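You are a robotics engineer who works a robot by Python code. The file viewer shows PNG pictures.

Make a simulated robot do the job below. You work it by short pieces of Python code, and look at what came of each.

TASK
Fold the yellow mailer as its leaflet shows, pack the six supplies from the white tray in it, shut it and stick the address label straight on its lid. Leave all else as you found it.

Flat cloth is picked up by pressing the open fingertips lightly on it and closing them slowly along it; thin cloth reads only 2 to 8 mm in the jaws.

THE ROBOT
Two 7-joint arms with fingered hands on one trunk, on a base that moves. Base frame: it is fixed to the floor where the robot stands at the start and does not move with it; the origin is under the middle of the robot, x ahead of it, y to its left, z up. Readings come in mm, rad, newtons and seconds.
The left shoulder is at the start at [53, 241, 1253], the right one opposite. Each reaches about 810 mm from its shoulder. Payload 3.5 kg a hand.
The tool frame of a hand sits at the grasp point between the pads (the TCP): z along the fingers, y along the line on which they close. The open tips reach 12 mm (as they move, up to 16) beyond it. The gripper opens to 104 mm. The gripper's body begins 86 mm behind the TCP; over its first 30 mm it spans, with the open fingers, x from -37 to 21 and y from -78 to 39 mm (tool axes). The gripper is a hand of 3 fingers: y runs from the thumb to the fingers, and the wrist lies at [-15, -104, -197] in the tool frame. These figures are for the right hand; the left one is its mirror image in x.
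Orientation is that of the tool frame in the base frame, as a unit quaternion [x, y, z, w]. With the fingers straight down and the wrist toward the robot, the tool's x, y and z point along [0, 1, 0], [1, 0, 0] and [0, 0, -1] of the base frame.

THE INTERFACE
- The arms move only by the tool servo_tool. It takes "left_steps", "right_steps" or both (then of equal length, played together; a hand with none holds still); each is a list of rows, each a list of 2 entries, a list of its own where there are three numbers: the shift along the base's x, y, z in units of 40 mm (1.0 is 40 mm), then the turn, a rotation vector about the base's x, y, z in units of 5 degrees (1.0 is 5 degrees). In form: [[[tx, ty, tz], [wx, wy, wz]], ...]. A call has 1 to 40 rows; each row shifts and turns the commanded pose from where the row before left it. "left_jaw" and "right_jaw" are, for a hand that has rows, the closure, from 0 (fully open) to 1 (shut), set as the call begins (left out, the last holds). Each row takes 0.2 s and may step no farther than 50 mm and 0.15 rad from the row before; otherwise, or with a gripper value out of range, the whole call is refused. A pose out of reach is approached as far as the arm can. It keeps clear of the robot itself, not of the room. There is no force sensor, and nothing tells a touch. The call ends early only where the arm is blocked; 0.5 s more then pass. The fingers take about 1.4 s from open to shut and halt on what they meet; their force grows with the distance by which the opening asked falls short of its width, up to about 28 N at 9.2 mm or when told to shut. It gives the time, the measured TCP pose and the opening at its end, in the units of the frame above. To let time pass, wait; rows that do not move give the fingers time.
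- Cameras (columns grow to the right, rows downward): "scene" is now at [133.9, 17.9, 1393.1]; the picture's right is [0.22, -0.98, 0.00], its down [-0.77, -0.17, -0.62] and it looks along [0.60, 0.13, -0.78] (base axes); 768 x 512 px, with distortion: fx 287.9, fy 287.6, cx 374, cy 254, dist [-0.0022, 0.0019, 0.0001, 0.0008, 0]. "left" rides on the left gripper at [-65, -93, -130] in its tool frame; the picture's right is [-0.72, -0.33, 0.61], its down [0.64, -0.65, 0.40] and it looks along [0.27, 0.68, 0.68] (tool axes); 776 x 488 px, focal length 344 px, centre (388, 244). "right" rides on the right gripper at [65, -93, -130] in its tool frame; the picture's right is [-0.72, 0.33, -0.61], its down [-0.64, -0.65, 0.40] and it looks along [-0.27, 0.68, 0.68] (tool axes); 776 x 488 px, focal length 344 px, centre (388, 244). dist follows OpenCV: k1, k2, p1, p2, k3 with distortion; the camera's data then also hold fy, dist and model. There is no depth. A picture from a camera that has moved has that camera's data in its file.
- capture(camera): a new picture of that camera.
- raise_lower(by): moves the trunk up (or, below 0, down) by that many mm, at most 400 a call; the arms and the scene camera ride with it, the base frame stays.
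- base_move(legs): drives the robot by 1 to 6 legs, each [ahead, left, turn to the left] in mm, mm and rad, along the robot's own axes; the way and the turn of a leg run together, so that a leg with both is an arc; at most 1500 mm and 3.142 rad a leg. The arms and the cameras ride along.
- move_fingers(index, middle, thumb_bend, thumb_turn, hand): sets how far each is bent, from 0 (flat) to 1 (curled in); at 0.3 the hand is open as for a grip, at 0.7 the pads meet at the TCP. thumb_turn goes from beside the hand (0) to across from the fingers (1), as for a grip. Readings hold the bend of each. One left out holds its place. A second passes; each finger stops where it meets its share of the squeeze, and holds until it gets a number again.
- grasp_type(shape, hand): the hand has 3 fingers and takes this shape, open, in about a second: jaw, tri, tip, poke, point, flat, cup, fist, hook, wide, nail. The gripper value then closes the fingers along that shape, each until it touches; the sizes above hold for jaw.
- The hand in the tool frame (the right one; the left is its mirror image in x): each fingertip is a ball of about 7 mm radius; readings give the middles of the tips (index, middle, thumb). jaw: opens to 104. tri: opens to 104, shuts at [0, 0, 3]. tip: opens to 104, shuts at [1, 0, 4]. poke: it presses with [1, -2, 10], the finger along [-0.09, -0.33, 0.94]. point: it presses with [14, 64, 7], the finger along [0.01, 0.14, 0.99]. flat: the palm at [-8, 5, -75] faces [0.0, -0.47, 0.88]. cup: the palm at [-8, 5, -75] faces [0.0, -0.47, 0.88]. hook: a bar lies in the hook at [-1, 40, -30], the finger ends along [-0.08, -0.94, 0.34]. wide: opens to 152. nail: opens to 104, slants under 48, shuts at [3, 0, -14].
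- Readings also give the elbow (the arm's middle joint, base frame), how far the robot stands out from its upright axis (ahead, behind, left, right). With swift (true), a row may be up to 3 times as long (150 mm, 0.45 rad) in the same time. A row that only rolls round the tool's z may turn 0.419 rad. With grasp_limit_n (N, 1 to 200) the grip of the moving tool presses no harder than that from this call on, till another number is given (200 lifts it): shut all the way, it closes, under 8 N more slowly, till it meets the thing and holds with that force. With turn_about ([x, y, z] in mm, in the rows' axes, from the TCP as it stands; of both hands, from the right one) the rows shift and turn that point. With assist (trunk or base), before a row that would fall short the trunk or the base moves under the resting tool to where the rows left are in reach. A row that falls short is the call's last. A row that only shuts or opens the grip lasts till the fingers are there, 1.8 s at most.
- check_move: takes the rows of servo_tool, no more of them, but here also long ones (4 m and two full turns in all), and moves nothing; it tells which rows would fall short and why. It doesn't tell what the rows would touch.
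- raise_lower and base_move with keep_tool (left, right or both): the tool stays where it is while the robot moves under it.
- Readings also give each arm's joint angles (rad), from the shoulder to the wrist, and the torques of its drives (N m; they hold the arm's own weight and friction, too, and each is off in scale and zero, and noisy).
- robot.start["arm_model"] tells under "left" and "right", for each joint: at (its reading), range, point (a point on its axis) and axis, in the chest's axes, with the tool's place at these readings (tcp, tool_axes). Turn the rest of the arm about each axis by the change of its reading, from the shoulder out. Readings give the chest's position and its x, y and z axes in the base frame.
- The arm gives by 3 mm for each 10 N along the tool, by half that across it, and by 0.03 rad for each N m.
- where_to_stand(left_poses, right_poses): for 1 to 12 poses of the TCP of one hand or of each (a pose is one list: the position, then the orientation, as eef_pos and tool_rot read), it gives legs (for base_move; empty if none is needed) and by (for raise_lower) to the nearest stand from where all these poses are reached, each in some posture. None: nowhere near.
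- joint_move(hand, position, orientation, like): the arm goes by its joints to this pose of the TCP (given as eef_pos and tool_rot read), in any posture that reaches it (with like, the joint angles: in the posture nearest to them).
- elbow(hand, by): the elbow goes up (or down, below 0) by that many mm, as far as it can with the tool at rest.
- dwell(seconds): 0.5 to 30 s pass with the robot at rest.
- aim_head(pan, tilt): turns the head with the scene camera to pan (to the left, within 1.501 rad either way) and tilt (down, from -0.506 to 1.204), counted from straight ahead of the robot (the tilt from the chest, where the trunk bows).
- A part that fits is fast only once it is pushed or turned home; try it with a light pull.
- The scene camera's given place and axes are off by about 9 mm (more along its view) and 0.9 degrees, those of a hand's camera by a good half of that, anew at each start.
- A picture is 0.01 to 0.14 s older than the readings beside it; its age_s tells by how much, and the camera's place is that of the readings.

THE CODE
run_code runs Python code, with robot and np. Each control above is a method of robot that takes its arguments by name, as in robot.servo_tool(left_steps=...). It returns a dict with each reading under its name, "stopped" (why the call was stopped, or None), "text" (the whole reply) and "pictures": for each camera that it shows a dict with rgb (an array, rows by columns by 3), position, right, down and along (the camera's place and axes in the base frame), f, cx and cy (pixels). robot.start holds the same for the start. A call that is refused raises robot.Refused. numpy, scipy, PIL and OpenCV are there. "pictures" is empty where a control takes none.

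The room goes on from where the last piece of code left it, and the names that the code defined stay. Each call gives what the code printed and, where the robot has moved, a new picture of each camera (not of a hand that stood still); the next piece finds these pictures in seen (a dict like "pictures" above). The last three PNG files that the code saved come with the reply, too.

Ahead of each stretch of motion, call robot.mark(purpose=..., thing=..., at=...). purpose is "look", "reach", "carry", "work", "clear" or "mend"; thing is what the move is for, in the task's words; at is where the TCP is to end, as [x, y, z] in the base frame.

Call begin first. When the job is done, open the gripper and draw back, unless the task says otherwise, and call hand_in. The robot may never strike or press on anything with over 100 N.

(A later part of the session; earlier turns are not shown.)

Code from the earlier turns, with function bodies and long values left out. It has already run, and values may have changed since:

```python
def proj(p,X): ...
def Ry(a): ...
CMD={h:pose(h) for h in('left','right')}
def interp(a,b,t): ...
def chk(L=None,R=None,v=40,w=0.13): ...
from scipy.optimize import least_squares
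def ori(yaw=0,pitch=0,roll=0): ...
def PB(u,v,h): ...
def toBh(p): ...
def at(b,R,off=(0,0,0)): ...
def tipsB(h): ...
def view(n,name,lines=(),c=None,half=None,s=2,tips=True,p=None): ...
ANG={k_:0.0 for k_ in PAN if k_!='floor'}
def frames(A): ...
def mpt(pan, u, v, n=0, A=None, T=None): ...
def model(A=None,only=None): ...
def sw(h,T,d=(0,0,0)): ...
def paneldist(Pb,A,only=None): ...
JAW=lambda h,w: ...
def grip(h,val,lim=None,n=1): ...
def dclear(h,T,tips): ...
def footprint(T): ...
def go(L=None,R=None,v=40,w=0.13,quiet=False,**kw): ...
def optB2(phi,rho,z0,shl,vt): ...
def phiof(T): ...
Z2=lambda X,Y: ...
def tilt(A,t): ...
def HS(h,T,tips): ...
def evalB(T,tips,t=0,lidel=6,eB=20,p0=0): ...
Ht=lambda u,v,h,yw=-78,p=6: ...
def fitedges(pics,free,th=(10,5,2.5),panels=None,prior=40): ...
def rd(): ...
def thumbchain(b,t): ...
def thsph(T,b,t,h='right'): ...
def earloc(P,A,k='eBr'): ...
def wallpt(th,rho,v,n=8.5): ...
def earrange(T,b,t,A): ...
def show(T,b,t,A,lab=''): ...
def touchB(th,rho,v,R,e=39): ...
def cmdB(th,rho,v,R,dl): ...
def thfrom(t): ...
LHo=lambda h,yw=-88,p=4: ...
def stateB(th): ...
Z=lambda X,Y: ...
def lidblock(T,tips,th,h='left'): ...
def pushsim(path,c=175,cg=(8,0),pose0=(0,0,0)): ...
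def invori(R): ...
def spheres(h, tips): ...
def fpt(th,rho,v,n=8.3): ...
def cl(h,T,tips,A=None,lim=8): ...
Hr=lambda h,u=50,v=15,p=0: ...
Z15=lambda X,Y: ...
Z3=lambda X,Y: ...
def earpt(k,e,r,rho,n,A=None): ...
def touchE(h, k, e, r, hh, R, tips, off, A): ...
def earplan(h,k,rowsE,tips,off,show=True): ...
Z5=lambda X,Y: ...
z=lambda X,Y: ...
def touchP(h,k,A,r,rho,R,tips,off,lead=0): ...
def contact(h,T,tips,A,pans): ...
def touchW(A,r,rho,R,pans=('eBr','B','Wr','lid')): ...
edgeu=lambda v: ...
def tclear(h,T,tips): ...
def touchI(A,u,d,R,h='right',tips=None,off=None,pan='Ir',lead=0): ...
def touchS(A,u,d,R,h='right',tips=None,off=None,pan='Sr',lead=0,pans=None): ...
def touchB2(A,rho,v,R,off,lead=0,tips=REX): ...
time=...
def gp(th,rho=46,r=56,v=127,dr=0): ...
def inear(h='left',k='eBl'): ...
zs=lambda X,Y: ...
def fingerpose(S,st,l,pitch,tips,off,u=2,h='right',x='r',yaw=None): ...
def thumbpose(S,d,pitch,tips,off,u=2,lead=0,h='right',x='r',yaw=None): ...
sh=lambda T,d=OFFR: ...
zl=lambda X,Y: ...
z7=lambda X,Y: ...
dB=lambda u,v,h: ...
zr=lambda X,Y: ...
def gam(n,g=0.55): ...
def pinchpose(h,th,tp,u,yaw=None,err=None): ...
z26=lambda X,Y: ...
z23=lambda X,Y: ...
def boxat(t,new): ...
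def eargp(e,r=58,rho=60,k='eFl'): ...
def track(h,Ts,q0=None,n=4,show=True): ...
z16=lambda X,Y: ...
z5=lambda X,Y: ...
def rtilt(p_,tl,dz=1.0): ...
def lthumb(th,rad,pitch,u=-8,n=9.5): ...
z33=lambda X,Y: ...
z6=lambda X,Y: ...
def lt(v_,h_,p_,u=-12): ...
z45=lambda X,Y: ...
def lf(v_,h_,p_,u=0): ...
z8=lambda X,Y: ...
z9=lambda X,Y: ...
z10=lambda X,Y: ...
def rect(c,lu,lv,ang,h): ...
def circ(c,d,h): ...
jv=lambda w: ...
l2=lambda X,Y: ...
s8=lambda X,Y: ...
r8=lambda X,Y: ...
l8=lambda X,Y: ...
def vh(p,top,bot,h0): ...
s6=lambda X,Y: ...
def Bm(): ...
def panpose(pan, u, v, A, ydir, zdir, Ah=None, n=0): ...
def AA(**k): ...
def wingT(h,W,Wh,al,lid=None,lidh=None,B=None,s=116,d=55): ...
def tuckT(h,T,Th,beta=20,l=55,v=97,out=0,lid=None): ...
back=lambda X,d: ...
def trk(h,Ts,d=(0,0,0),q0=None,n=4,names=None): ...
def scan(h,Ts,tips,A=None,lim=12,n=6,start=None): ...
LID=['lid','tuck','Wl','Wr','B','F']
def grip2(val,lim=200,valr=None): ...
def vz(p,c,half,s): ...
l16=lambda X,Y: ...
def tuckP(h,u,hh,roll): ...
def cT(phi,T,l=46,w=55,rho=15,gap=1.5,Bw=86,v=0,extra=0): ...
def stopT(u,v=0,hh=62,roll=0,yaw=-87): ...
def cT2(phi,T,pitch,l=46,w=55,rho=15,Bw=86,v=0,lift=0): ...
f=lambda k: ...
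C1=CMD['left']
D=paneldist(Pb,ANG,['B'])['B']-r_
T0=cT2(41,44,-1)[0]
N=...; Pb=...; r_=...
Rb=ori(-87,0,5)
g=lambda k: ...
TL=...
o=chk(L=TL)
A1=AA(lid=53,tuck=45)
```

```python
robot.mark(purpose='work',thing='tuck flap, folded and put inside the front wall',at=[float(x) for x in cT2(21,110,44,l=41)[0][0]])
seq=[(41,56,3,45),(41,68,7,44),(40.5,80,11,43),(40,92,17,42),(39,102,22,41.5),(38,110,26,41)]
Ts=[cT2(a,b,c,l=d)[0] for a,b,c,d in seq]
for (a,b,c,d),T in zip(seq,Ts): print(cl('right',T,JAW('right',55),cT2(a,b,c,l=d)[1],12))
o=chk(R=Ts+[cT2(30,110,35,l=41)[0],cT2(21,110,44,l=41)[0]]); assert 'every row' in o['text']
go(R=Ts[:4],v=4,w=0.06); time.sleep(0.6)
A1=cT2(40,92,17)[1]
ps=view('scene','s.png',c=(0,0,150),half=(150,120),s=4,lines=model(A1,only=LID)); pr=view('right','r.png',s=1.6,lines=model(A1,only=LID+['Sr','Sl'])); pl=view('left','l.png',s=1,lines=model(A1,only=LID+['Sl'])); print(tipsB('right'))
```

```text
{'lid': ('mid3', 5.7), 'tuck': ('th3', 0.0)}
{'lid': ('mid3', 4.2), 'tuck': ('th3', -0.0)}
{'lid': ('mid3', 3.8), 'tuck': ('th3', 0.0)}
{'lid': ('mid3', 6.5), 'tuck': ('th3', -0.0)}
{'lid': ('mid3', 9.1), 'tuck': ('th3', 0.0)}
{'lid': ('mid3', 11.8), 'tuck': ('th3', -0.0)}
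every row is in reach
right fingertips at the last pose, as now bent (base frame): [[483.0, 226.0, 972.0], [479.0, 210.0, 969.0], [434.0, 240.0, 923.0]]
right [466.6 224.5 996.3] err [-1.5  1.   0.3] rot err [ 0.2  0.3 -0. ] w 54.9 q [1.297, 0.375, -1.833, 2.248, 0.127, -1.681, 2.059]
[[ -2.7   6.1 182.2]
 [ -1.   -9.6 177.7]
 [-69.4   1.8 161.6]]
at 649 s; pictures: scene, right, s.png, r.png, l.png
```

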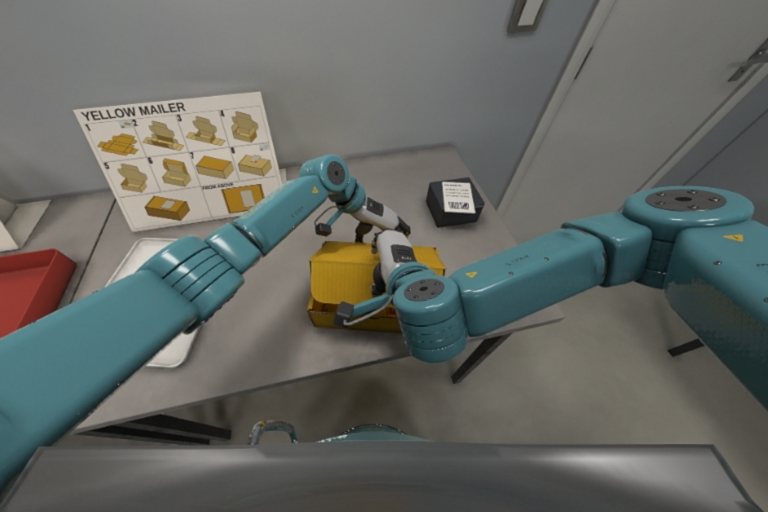

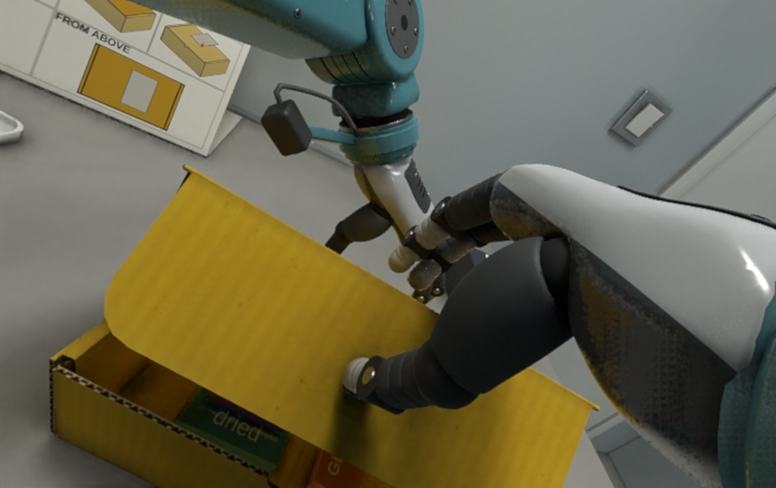

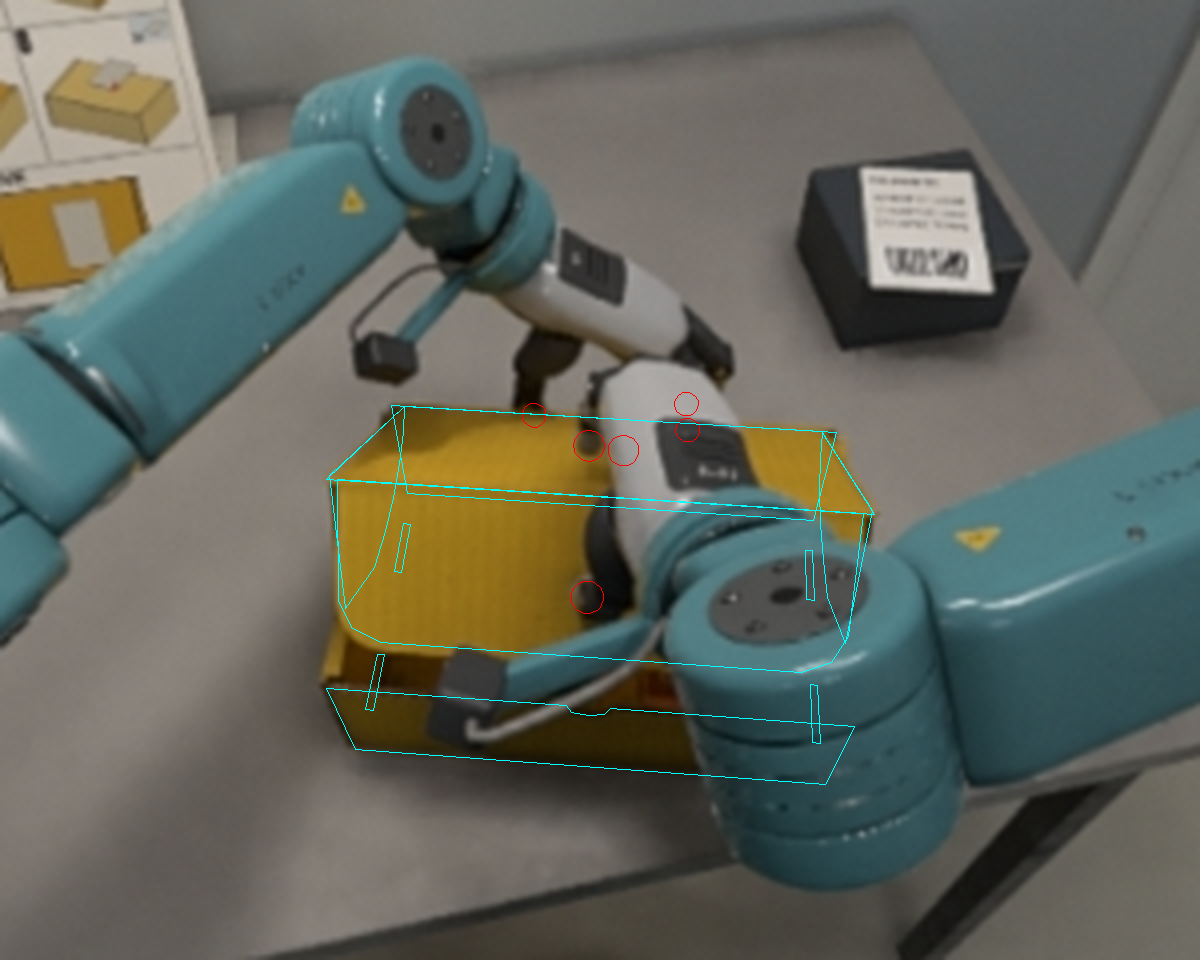

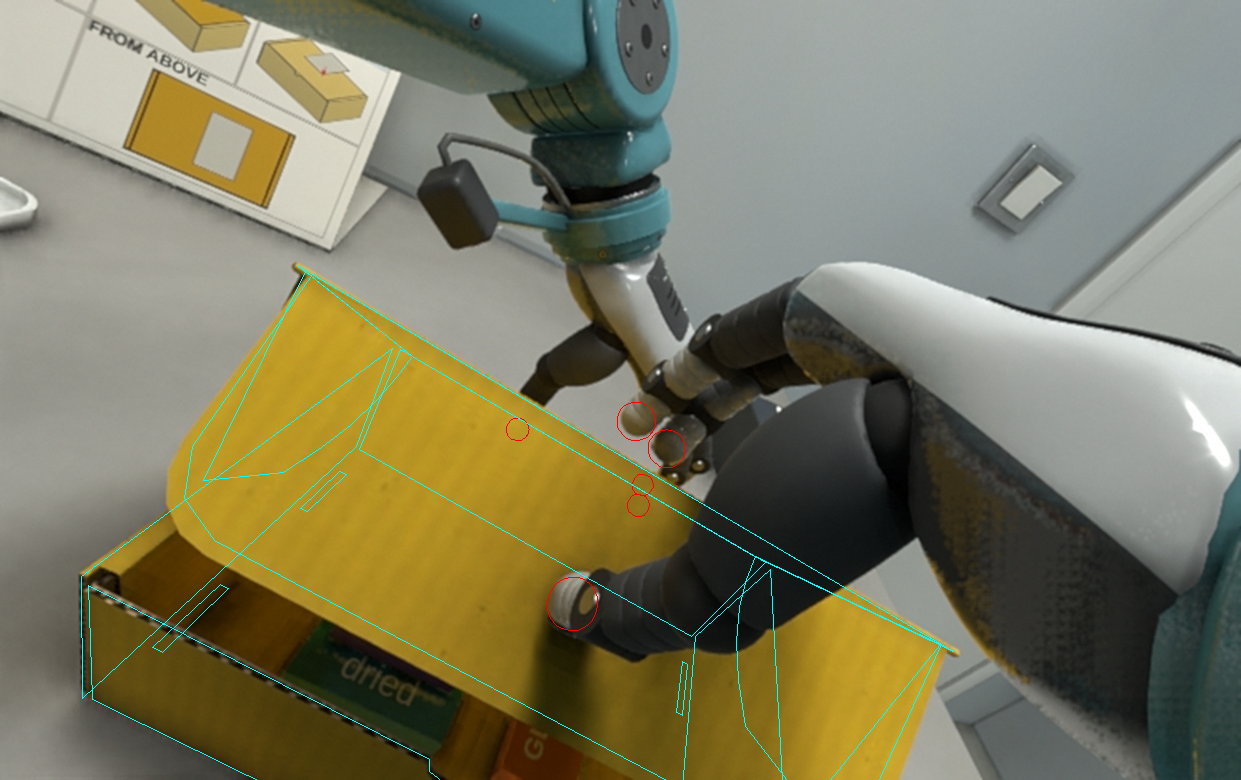

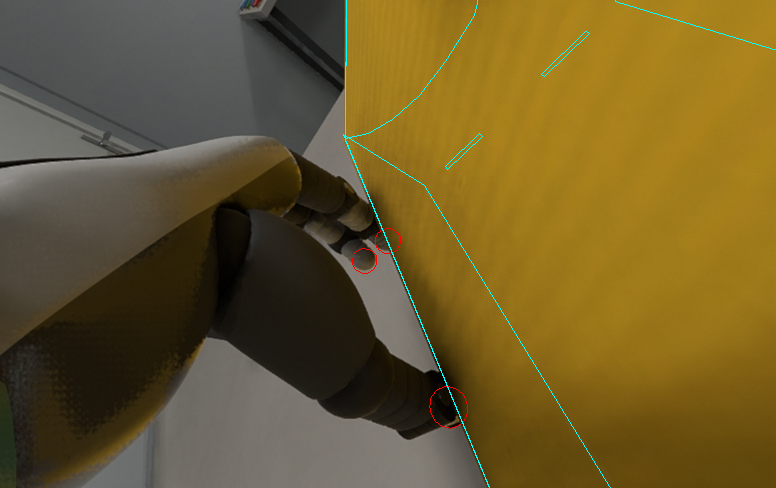

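```python
seq=[(39,102,22,41.5),(37.5,111,27,41),(35,116,31,41)]
Ts=[cT2(a,b,c,l=d)[0] for a,b,c,d in seq]
o=chk(R=Ts); assert 'every row' in o['text']
go(R=Ts,v=4,w=0.06); time.sleep(0.6)
A1=cT2(35,108,17)[1]
ps=view('scene','s.png',c=(0,0,150),half=(150,120),s=4,lines=model(A1,only=LID)); pr=view('right','r.png',s=1.6,lines=model(A1,only=['tuck','F','lid'])); print(tipsB('right'))
view('right','r2.png',c=(130,320),half=(100,70),s=6,p=pr,tips=False); gam('r2.png',0.75)
```

```text
every row is in reach
right fingertips at the last pose, as now bent (base frame): [[504.0, 218.0, 996.0], [500.0, 202.0, 993.0], [447.0, 236.0, 960.0]]
right [472.2 223.4 982.2] err [-0.3  1.7  1.2] rot err [ 0.7  0.3 -0. ] w 53.9 q [1.241, 0.311, -2.014, 2.178, -0.218, -1.78, 2.126]
[[  0.1   7.1 175.8]
 [  2.8  -8.6 171.8]
 [-58.2   1.1 141.1]]
at 651 s; pictures: scene, right, s.png, r.png, r2.png
```

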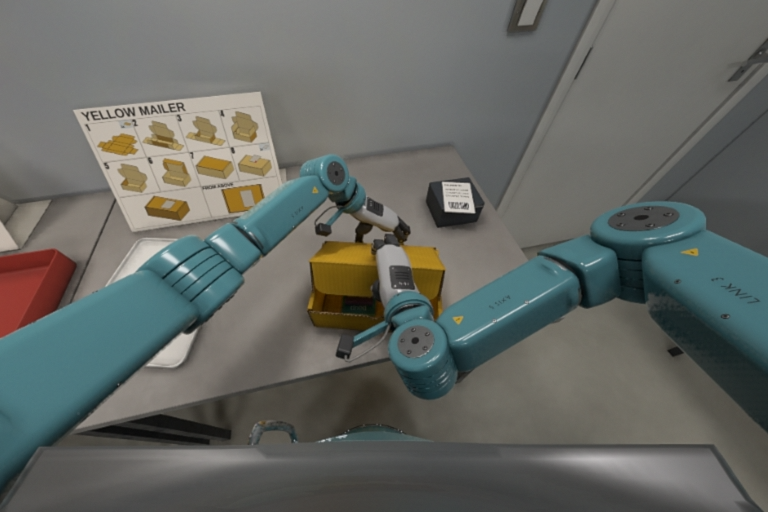

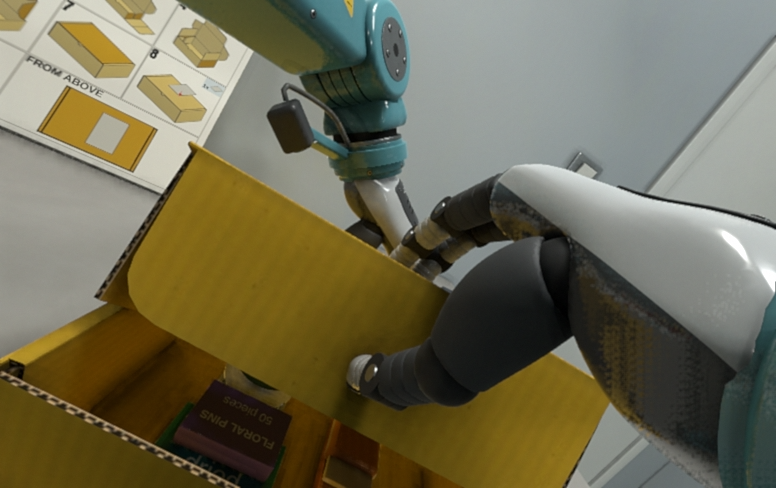

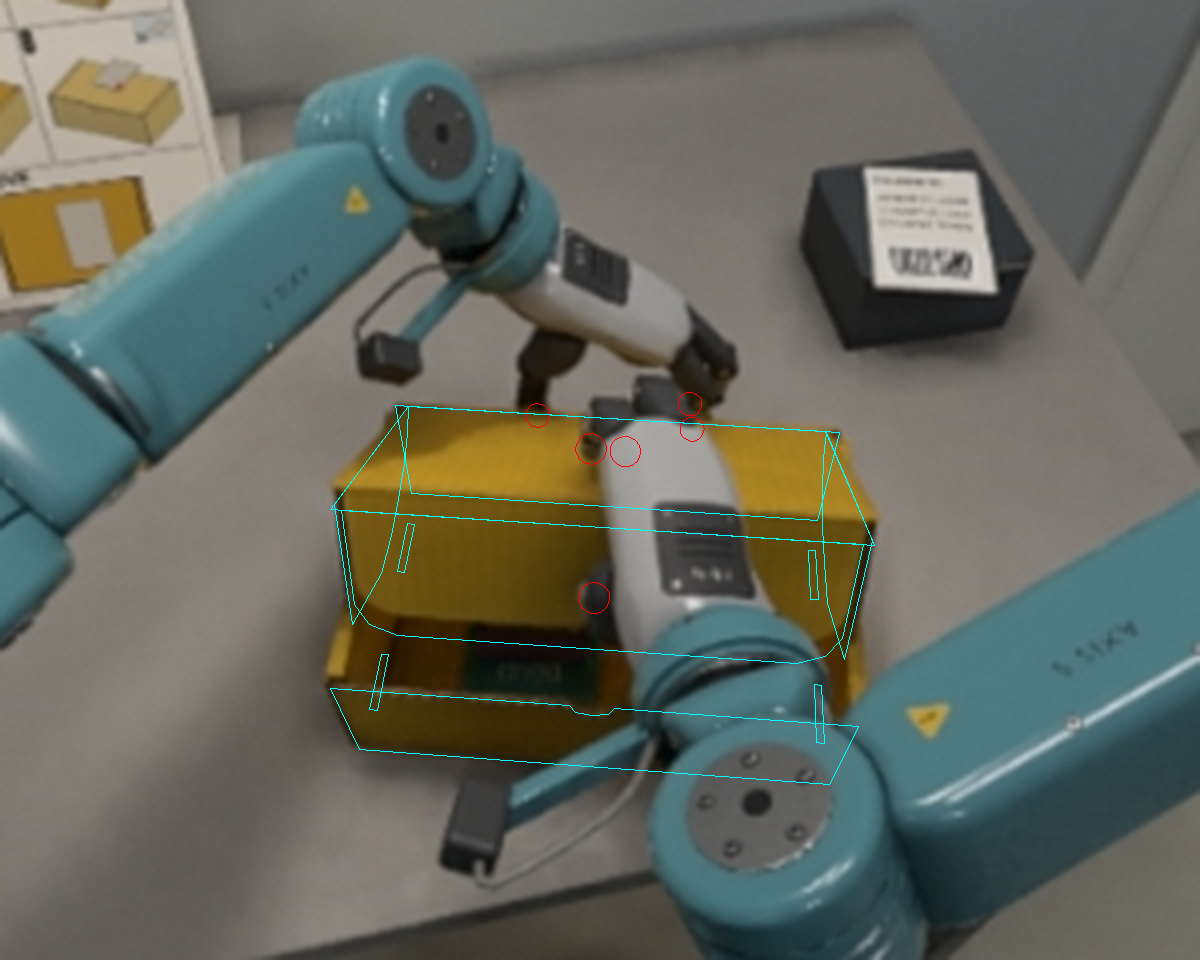

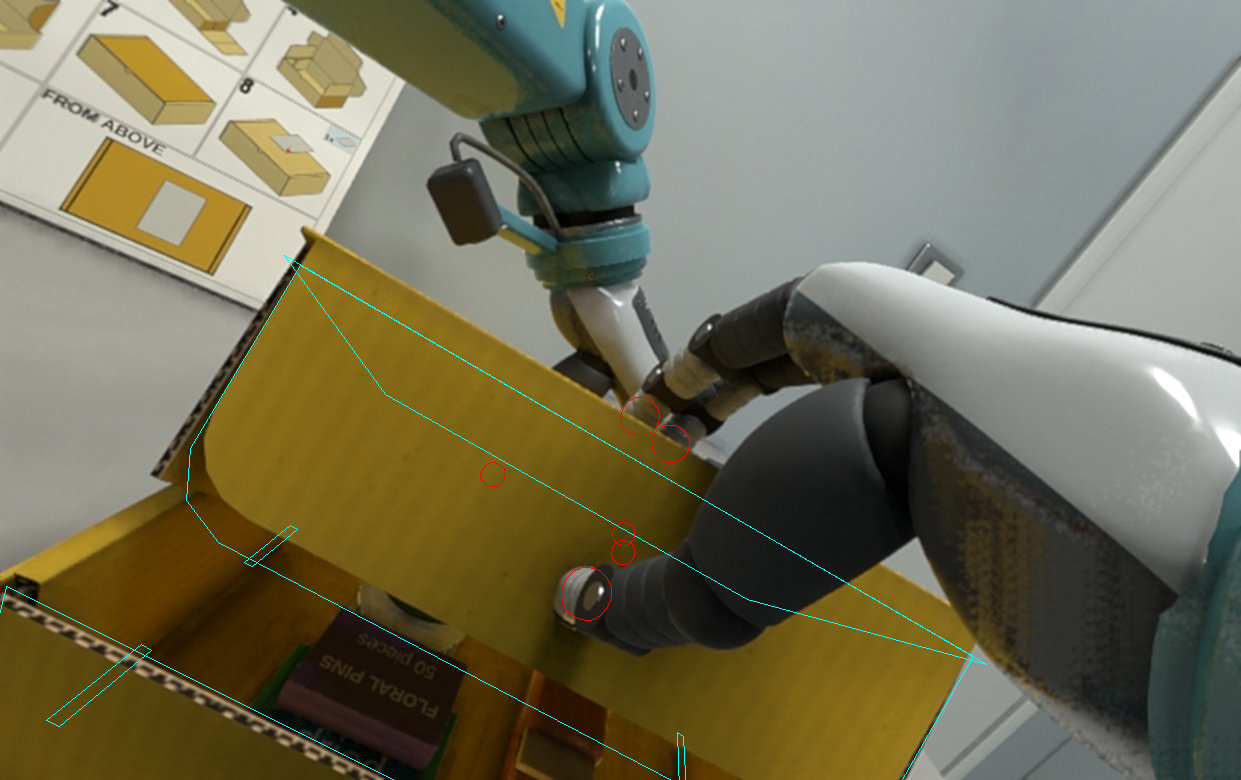

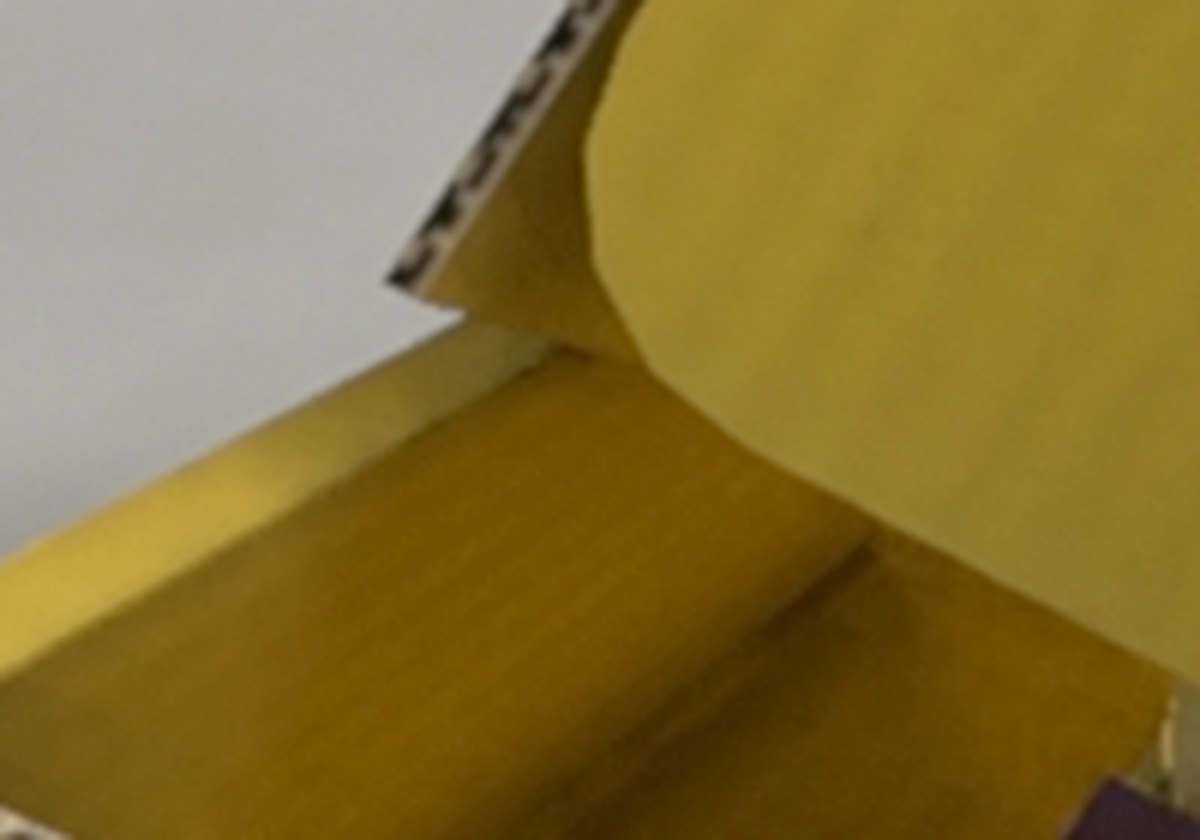

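```python
def fitl(pts,lines,free,A0=None,prior=100,TLn=None):
    A0=dict(A0 or ANG); z0=np.array([A0[k] for k in free])
    def f(z):
        A=dict(A0); A.update(zip(free,z)); T=frames(A); r=[]
        for p,uv,m in pts: r+=list(proj(p,PB(*mpt(*m,T=T)))-uv)
        for p,uv,m1,m2 in lines:
            a,b=[proj(p,PB(*mpt(*m,T=T))) for m in (m1,m2)]; d=(b-a)/np.linalg.norm(b-a); q=np.array(uv)-a; r.append(d[0]*q[1]-d[1]*q[0])
        return np.r_[r,(z-z0)/prior]
    s=least_squares(f,z0,loss='soft_l1',f_scale=2); A=dict(A0); A.update(zip(free,map(float,s.x)))
    print({k:round(A[k],1) for k in free},'phi',round(180-A['B']-A['lid'],1),'res',s.fun[:-len(free)].round(1)); return A
f4=vz(ps,(0,0,150),(150,120),4)
pts=[(pr,l16(305,230),('lid',334,121)),(pr,l16(153,474),('Wl',300,193.5)),(ps,f4(335,484),('lid',334,121)),(ps,f4(877,518),('lid',334,-121))]
TE=411
lns=[(pr,l16(283,539),('tuck',TE,96),('tuck',TE,0)),(pr,l16(500,648),('tuck',TE,96),('tuck',TE,0)),(pr,l16(755,776),('tuck',TE,0),('tuck',TE,-96)),(pr,l16(206,430),('tuck',332,115),('tuck',390,115)),(ps,f4(480,622),('tuck',TE,96),('tuck',TE,0)),
(pr,l16(100,640),('F',-168,128),('F',-168,0)),(pr,l16(330,755),('F',-168,128),('F',-168,0))]
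A2=fitl(pts,lns,['du','lid','tuck'],A0=AA(lid=54,tuck=106,Wl=88))
hg=mpt('lid',168,0,A=A2); tp_=mpt('tuck',TE,0,A=A2); fw=mpt('F',-168,0,A=A2)
print(hg.round(1),tp_.round(1),fw.round(1),'r tip',np.linalg.norm(tp_-hg).round(1),'r wall',np.linalg.norm(fw-hg).round(1))
Fi=frames(A2)
for n_,t in zip(('idx','mid','th'),tipsB('right')): print(n_,(np.linalg.inv(Fi['lid'])@np.r_[t,1])[:3].round(1),(np.linalg.inv(Fi['tuck'])@np.r_[t,1])[:3].round(1))
```

```text
{'du': -1.3, 'lid': 55.3, 'tuck': 113.6} phi 38.7 res [-2.3 -5.1  0.8 -2.  -2.3  1.7  1.   2.2  2.4 -1.2 -5.5  2.7 -0.2  0.1  0.4]
[88.7  0.  84. ] [-58.7   0.  110.1] [-87.5   0.   84.2] r tip 149.7 r wall 176.2
idx [293.3   7.1 -15.3] [328.9   7.1  40.4]
mid [288.6  -8.6 -13.9] [332.1  -8.6  44.1]
th [317.    1.1  48.2] [377.7   1.1  -6.8]
at 651 s; pictures: none, as the robot has not moved
```

```python
ANG.update(du=-1.0,lid=55.3,tuck=111,Wl=88,Wr=88)
FT=np.array([-11,34.3,4.4])
def fT(phi,psi,s=112,gap=0,rho=15,Bw=86,T=92,v=-8):
    A=AA(B=Bw,lid=180-Bw-phi,tuck=T); fb=mpt('lid',168+s,v,-(0.85+7.3+gap),A=A)
    return at(fb,ori(0,psi-phi,0)@Ry(rho),FT),A
def rep(T,A):
    Fi=frames(A); th=toBh(T[0]+T[1]@np.array([0.6,-35,2.8])); q_=(np.linalg.inv(Fi['lid'])@np.r_[th,1])[:3]
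    print(toBh(T[0]).round(),'thumb s,n',(q_[0]-166.7).round(),q_[2].round(),cl('right',T,JAW('right',55),A,14),sw('right',T)[0])
rep(CMD['right'],ANG)
seqB=[(33,64,118,3,110),(27,61,116,1,108),(21,58,115,0,106)]
seqC=[(19,42,114,0,92),(15,24,114,0,90),(8,6,114,0,86),(0,-8,114,0,82)]
for a in seqB+seqC: rep(*fT(a[0],a[1],s=a[2],gap=a[3],T=a[4]))
TB=[fT(a[0],a[1],s=a[2],gap=a[3])[0] for a in seqB]; TC=[fT(a[0],a[1],s=a[2],gap=a[3])[0] for a in seqC]
chk(R=TB+TC)
```

```text
[-29.  -1. 159.] thumb s,n 149.0 50.0 {'lid': ('mid3', 6.6), 'tuck': ('th3', -3.8)} 320
[-36.   2. 146.] thumb s,n 151.0 50.0 {'lid': ('mid3', 3.3), 'tuck': ('th3', -2.4)} 328
[-42.   2. 131.] thumb s,n 153.0 50.0 {'lid': ('mid3', 1.4), 'tuck': ('th3', -3.1)} 339
[-46.   2. 118.] thumb s,n 155.0 49.0 {'F': ('th3', 9.9), 'lid': ('mid3', 0.4), 'tuck': ('th3', -3.1)} 353
[-50.   2. 122.] thumb s,n 168.0 36.0 {'lid': ('mid3', 0.4), 'tuck': ('th3', -2.5)} 328
[-53.   2. 123.] thumb s,n 178.0 17.0 {'lid': ('mid3', 0.4), 'tuck': ('th3', 7.0)} 323
[-56.   2. 116.] thumb s,n 182.0 -5.0 {'lid': ('mid3', 0.4), 'tuck': ('th3', 12.0)} 334
[-57.   2. 104.] thumb s,n 181.0 -21.0 {'lid': ('mid3', 0.4)} 348
every row is in reach
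right fingertips at the last pose, as now bent (base frame): [[482.0, 229.0, 919.0], [475.0, 214.0, 914.0], [418.0, 249.0, 928.0]]
at 651 s; pictures: scene
```

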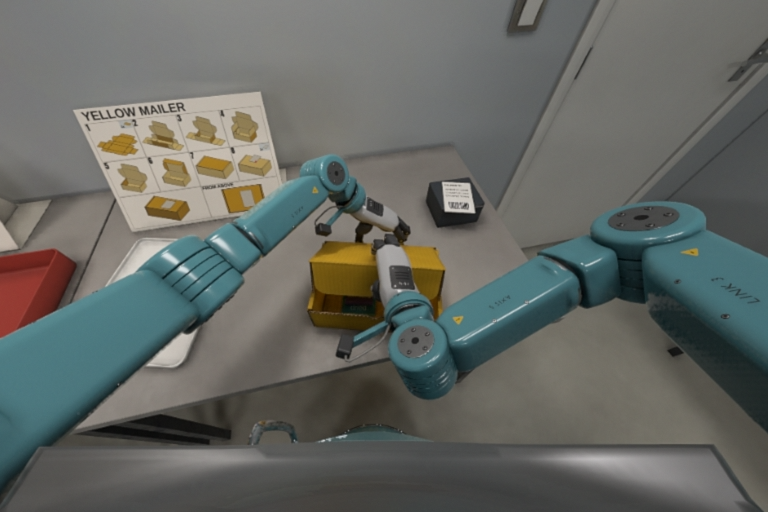

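```python
TB=[fT(a[0],a[1],s=a[2],gap=a[3],v=-10)[0] for a in seqB]
go(R=TB,v=5,w=0.06); time.sleep(0.6)
A1=AA(lid=73,tuck=103)
ps=view('scene','s.png',c=(0,0,100),half=(150,120),s=4,lines=model(A1,only=LID)); pr=view('right','r.png',s=1.6,lines=model(A1,only=['tuck','F','lid'])); print(tipsB('right'))
```

```text
right [457.2 229.  941.5] err [0.1 0.5 2.3] rot err [ 0.2  0.1 -0. ] w 56.6 q [1.054, 0.288, -2.07, 2.047, -0.499, -1.799, 2.103]
[[-17.    7.2 139. ]
 [-13.5  -9.8 135.6]
 [-73.7   1.1  95. ]]
at 654 s; pictures: scene, right, s.png, r.png
```

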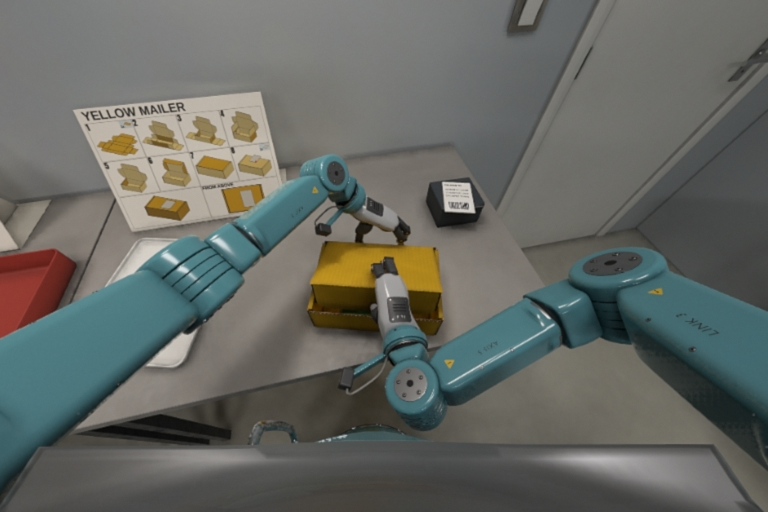

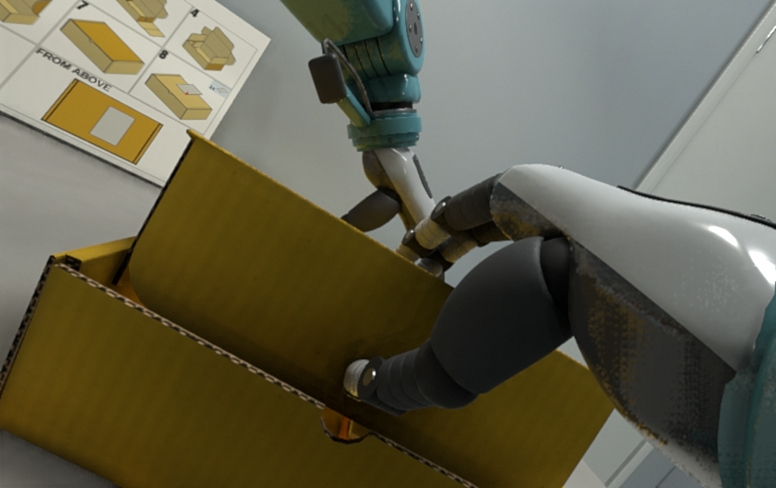

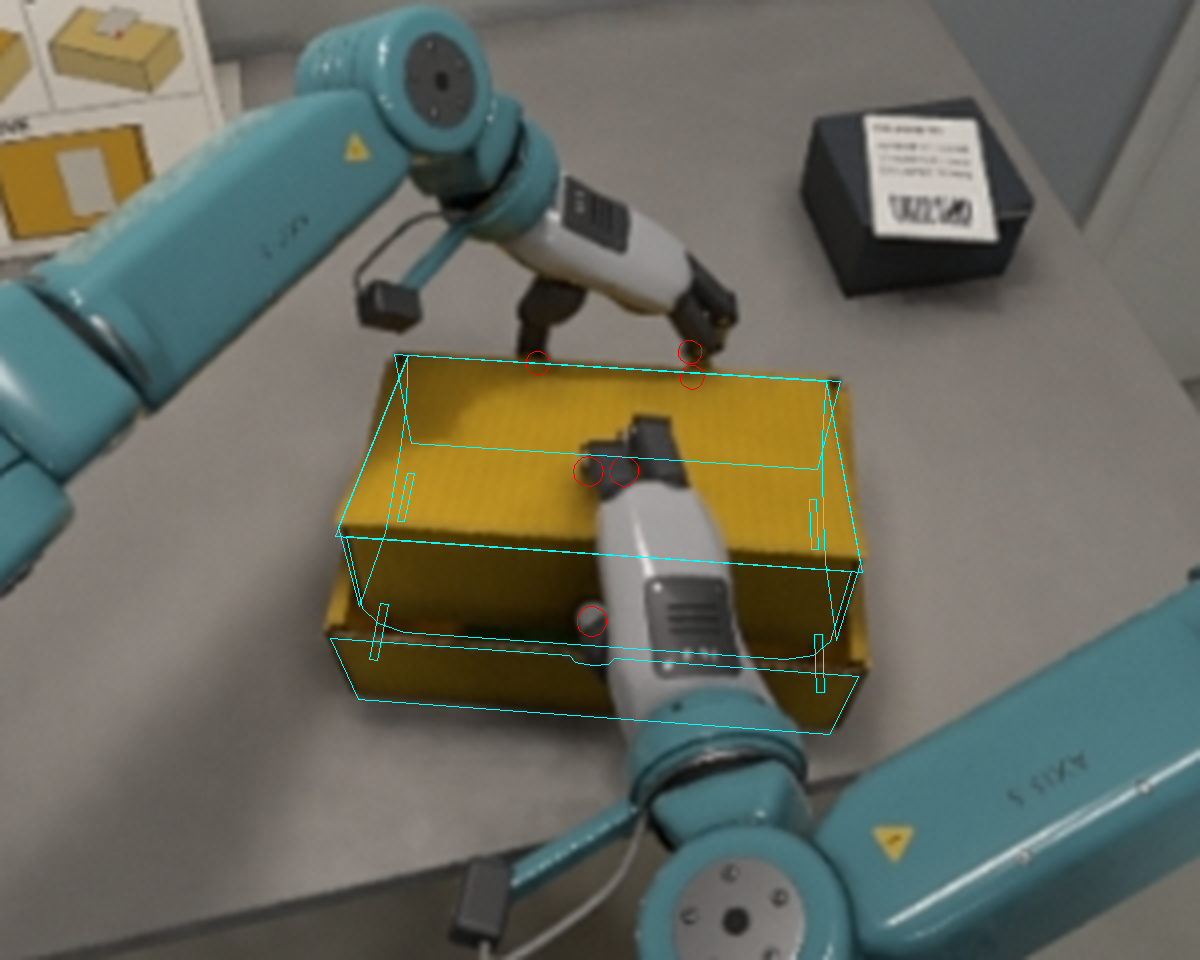

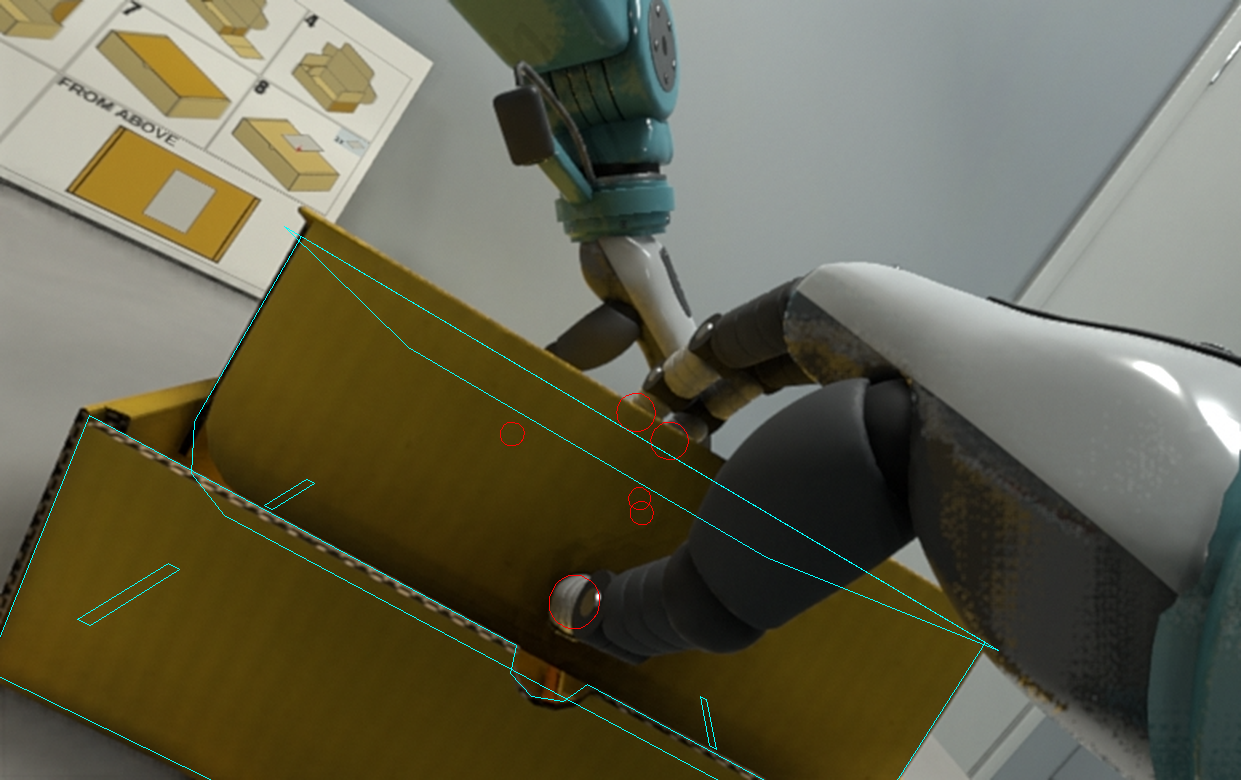

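```python
robot.mark(purpose='work',thing='lid, pressed shut',at=[float(x) for x in fT(0,-8,s=114)[0][0]])
seqC=[(18.5,52,114,0,100),(16,40,114,0,92),(12,22,114,0,88),(6,5,114,0,85)]
for a in seqC: rep(*fT(a[0],a[1],s=a[2],gap=a[3],T=a[4],v=-10))
TC=[fT(a[0],a[1],s=a[2],gap=a[3],v=-10)[0] for a in seqC]
o=chk(R=TC); assert 'every row' in o['text']
go(R=TC,v=5,w=0.08); time.sleep(0.6)
A1=AA(lid=87,tuck=84)
ps=view('scene','s.png',c=(0,0,100),half=(150,120),s=4,lines=model(A1,only=LID)); pr=view('right','r.png',s=1.6,lines=model(A1,only=['F','lid'])); pl=view('left','l.png',s=1.6); print(tipsB('right'))
```

```text
[-48.  -0. 115.] thumb s,n 159.0 45.0 {'F': ('th3', 7.9), 'lid': ('mid3', 0.4), 'tuck': ('th3', -4.4)} 347
[-52.  -0. 116.] thumb s,n 169.0 34.0 {'F': ('th3', 9.2), 'lid': ('mid3', 0.4), 'tuck': ('th3', -1.1)} 331
[-55.  -0. 117.] thumb s,n 179.0 14.0 {'lid': ('mid3', 0.4), 'tuck': ('th3', 7.3)} 324
[-57.  -0. 112.] thumb s,n 182.0 -6.0 {'lid': ('mid3', 0.4), 'tuck': ('th3', 12.4)} 333
every row is in reach
right fingertips at the last pose, as now bent (base frame): [[483.0, 226.0, 931.0], [478.0, 211.0, 926.0], [414.0, 248.0, 932.0]]
right [448.3 232.8 934.7] err [1.  0.3 1.4] rot err [-0.   0.1 -0.1] w 53.3 q [1.14, 0.424, -1.7, 2.121, 0.335, -1.485, 1.951]
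[[-22.5   7.5 109.6]
 [-21.4  -9.4 105.1]
 [-91.5   0.6 110.3]]
at 656 s; pictures: scene, right, s.png, r.png, l.png
```

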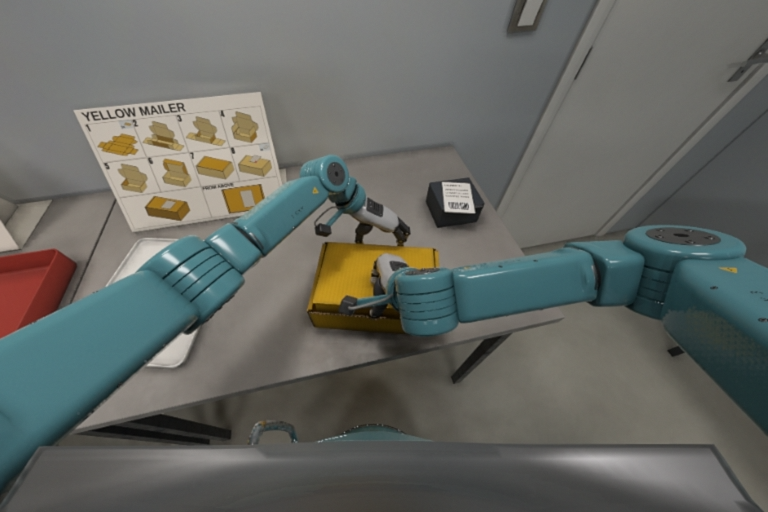

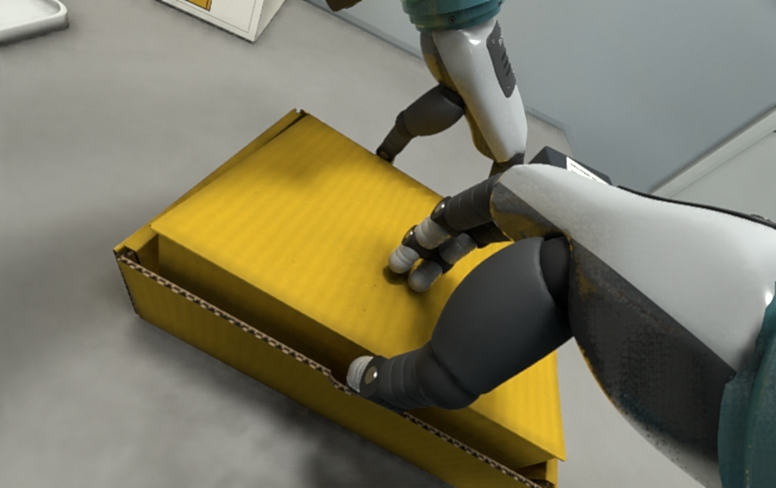

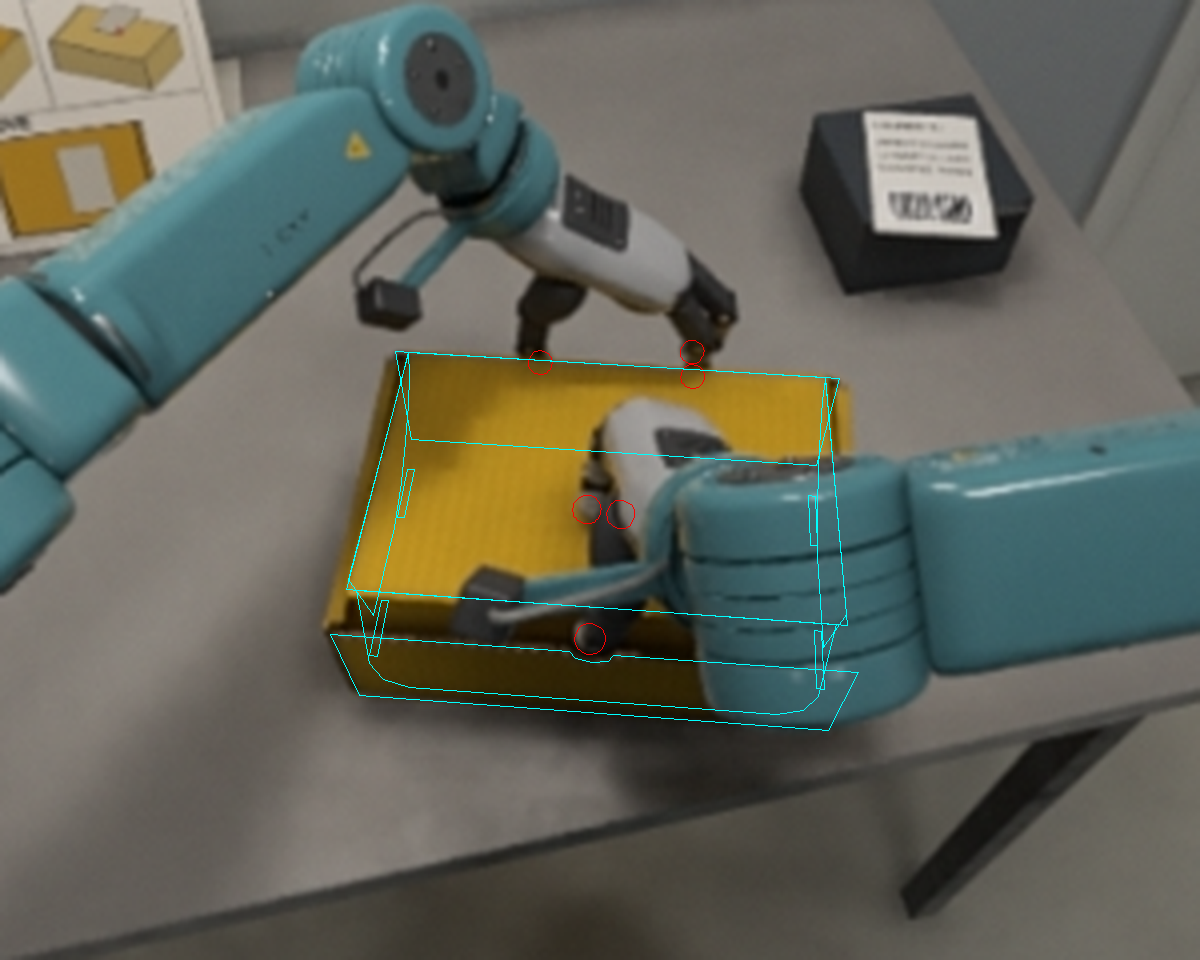

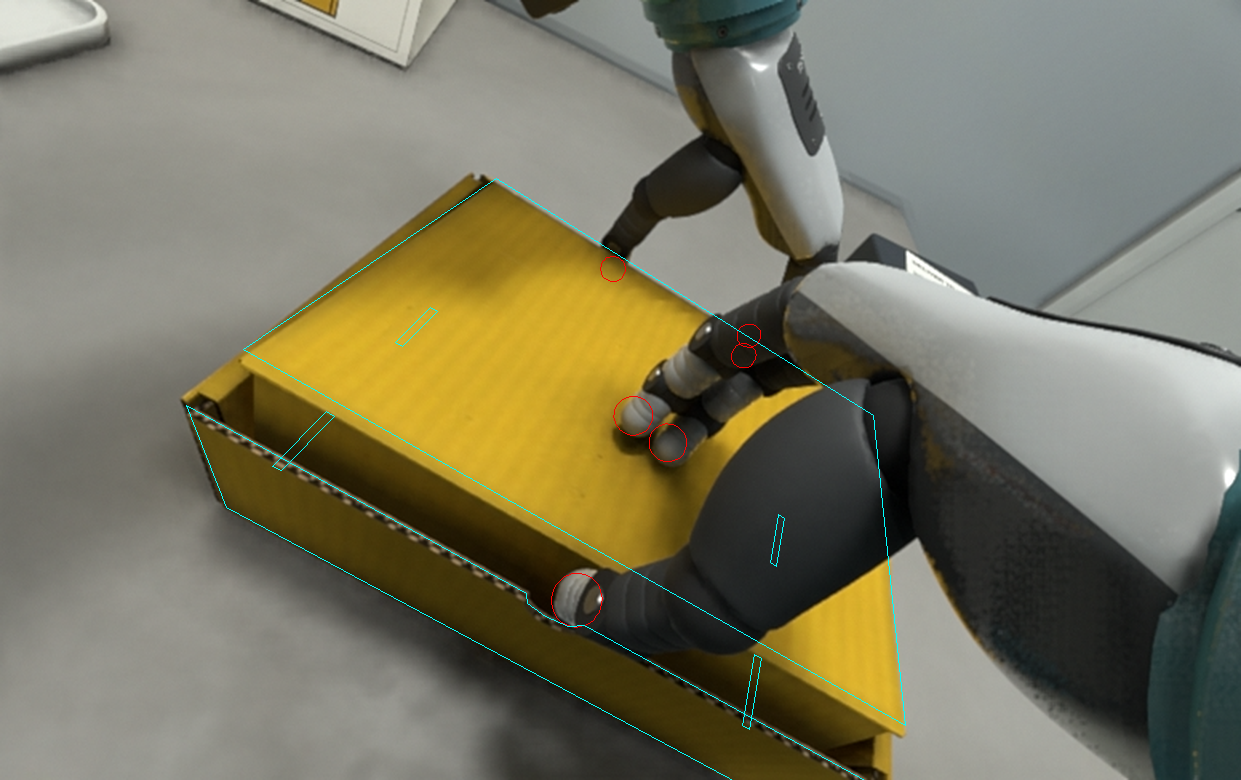

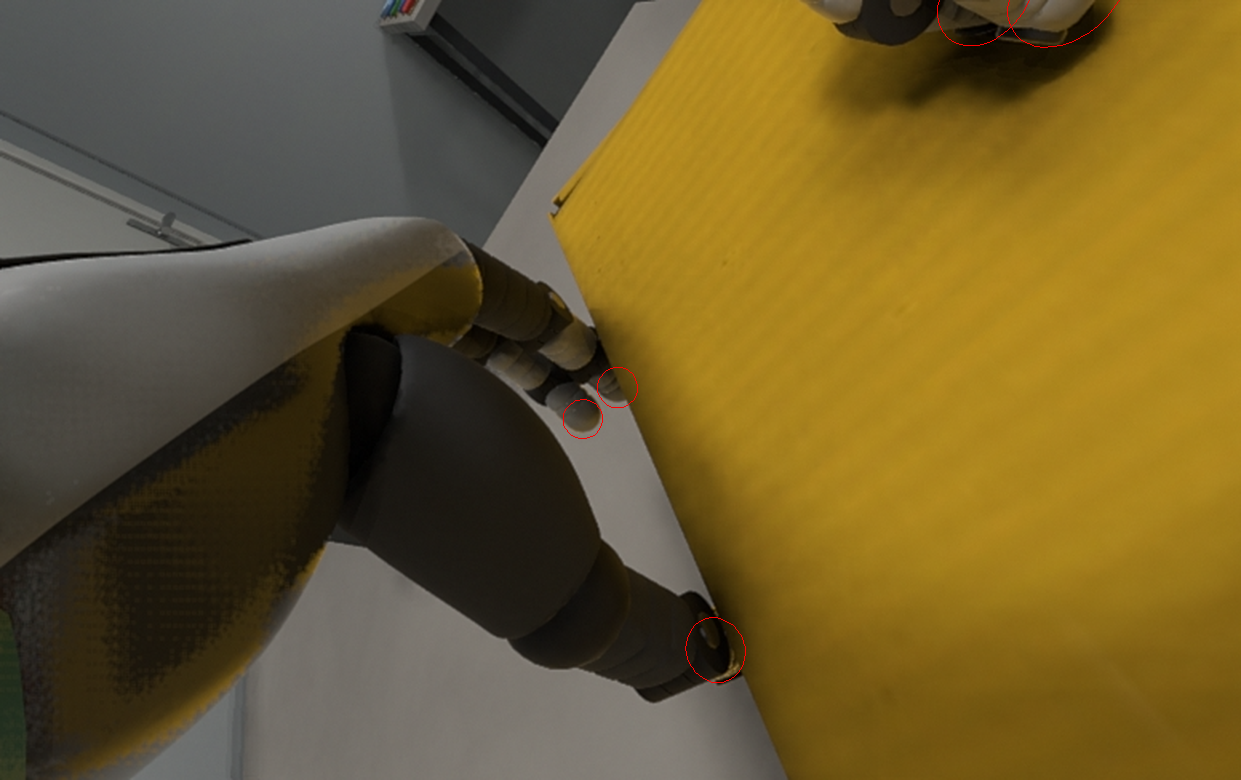

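```python
TC=[fT(2,-4,s=114,v=-10)[0],fT(-1.5,-9,s=114,v=-10)[0]]
o=chk(R=TC); assert 'every row' in o['text']
go(R=TC,v=3,w=0.05); time.sleep(1.5)
A1=AA(lid=94,tuck=82)
ps=view('scene','s.png',c=(0,0,100),half=(150,120),s=4); pr=view('right','r.png',s=1.6,lines=model(A1,only=['F','lid'])); pl=view('left','l.png',s=1.6); print(tipsB('right'))
view('right','r2.png',c=(150,210),half=(90,70),s=7,p=pr,tips=False)
```

```text
every row is in reach
right fingertips at the last pose, as now bent (base frame): [[481.0, 227.0, 916.0], [474.0, 212.0, 911.0], [415.0, 247.0, 924.0]]
right [446.8 231.9 924.1] err [-0.  -0.8  1.7] rot err [-0.3 -0.2 -0.1] w 53.6 q [1.134, 0.429, -1.662, 2.059, 0.461, -1.424, 1.901]
[[-24.1   6.   95.4]
 [-23.5 -10.8  90.9]
 [-92.6  -0.8 103.5]]
at 658 s; pictures: scene, right, r.png, l.png, r2.png
```

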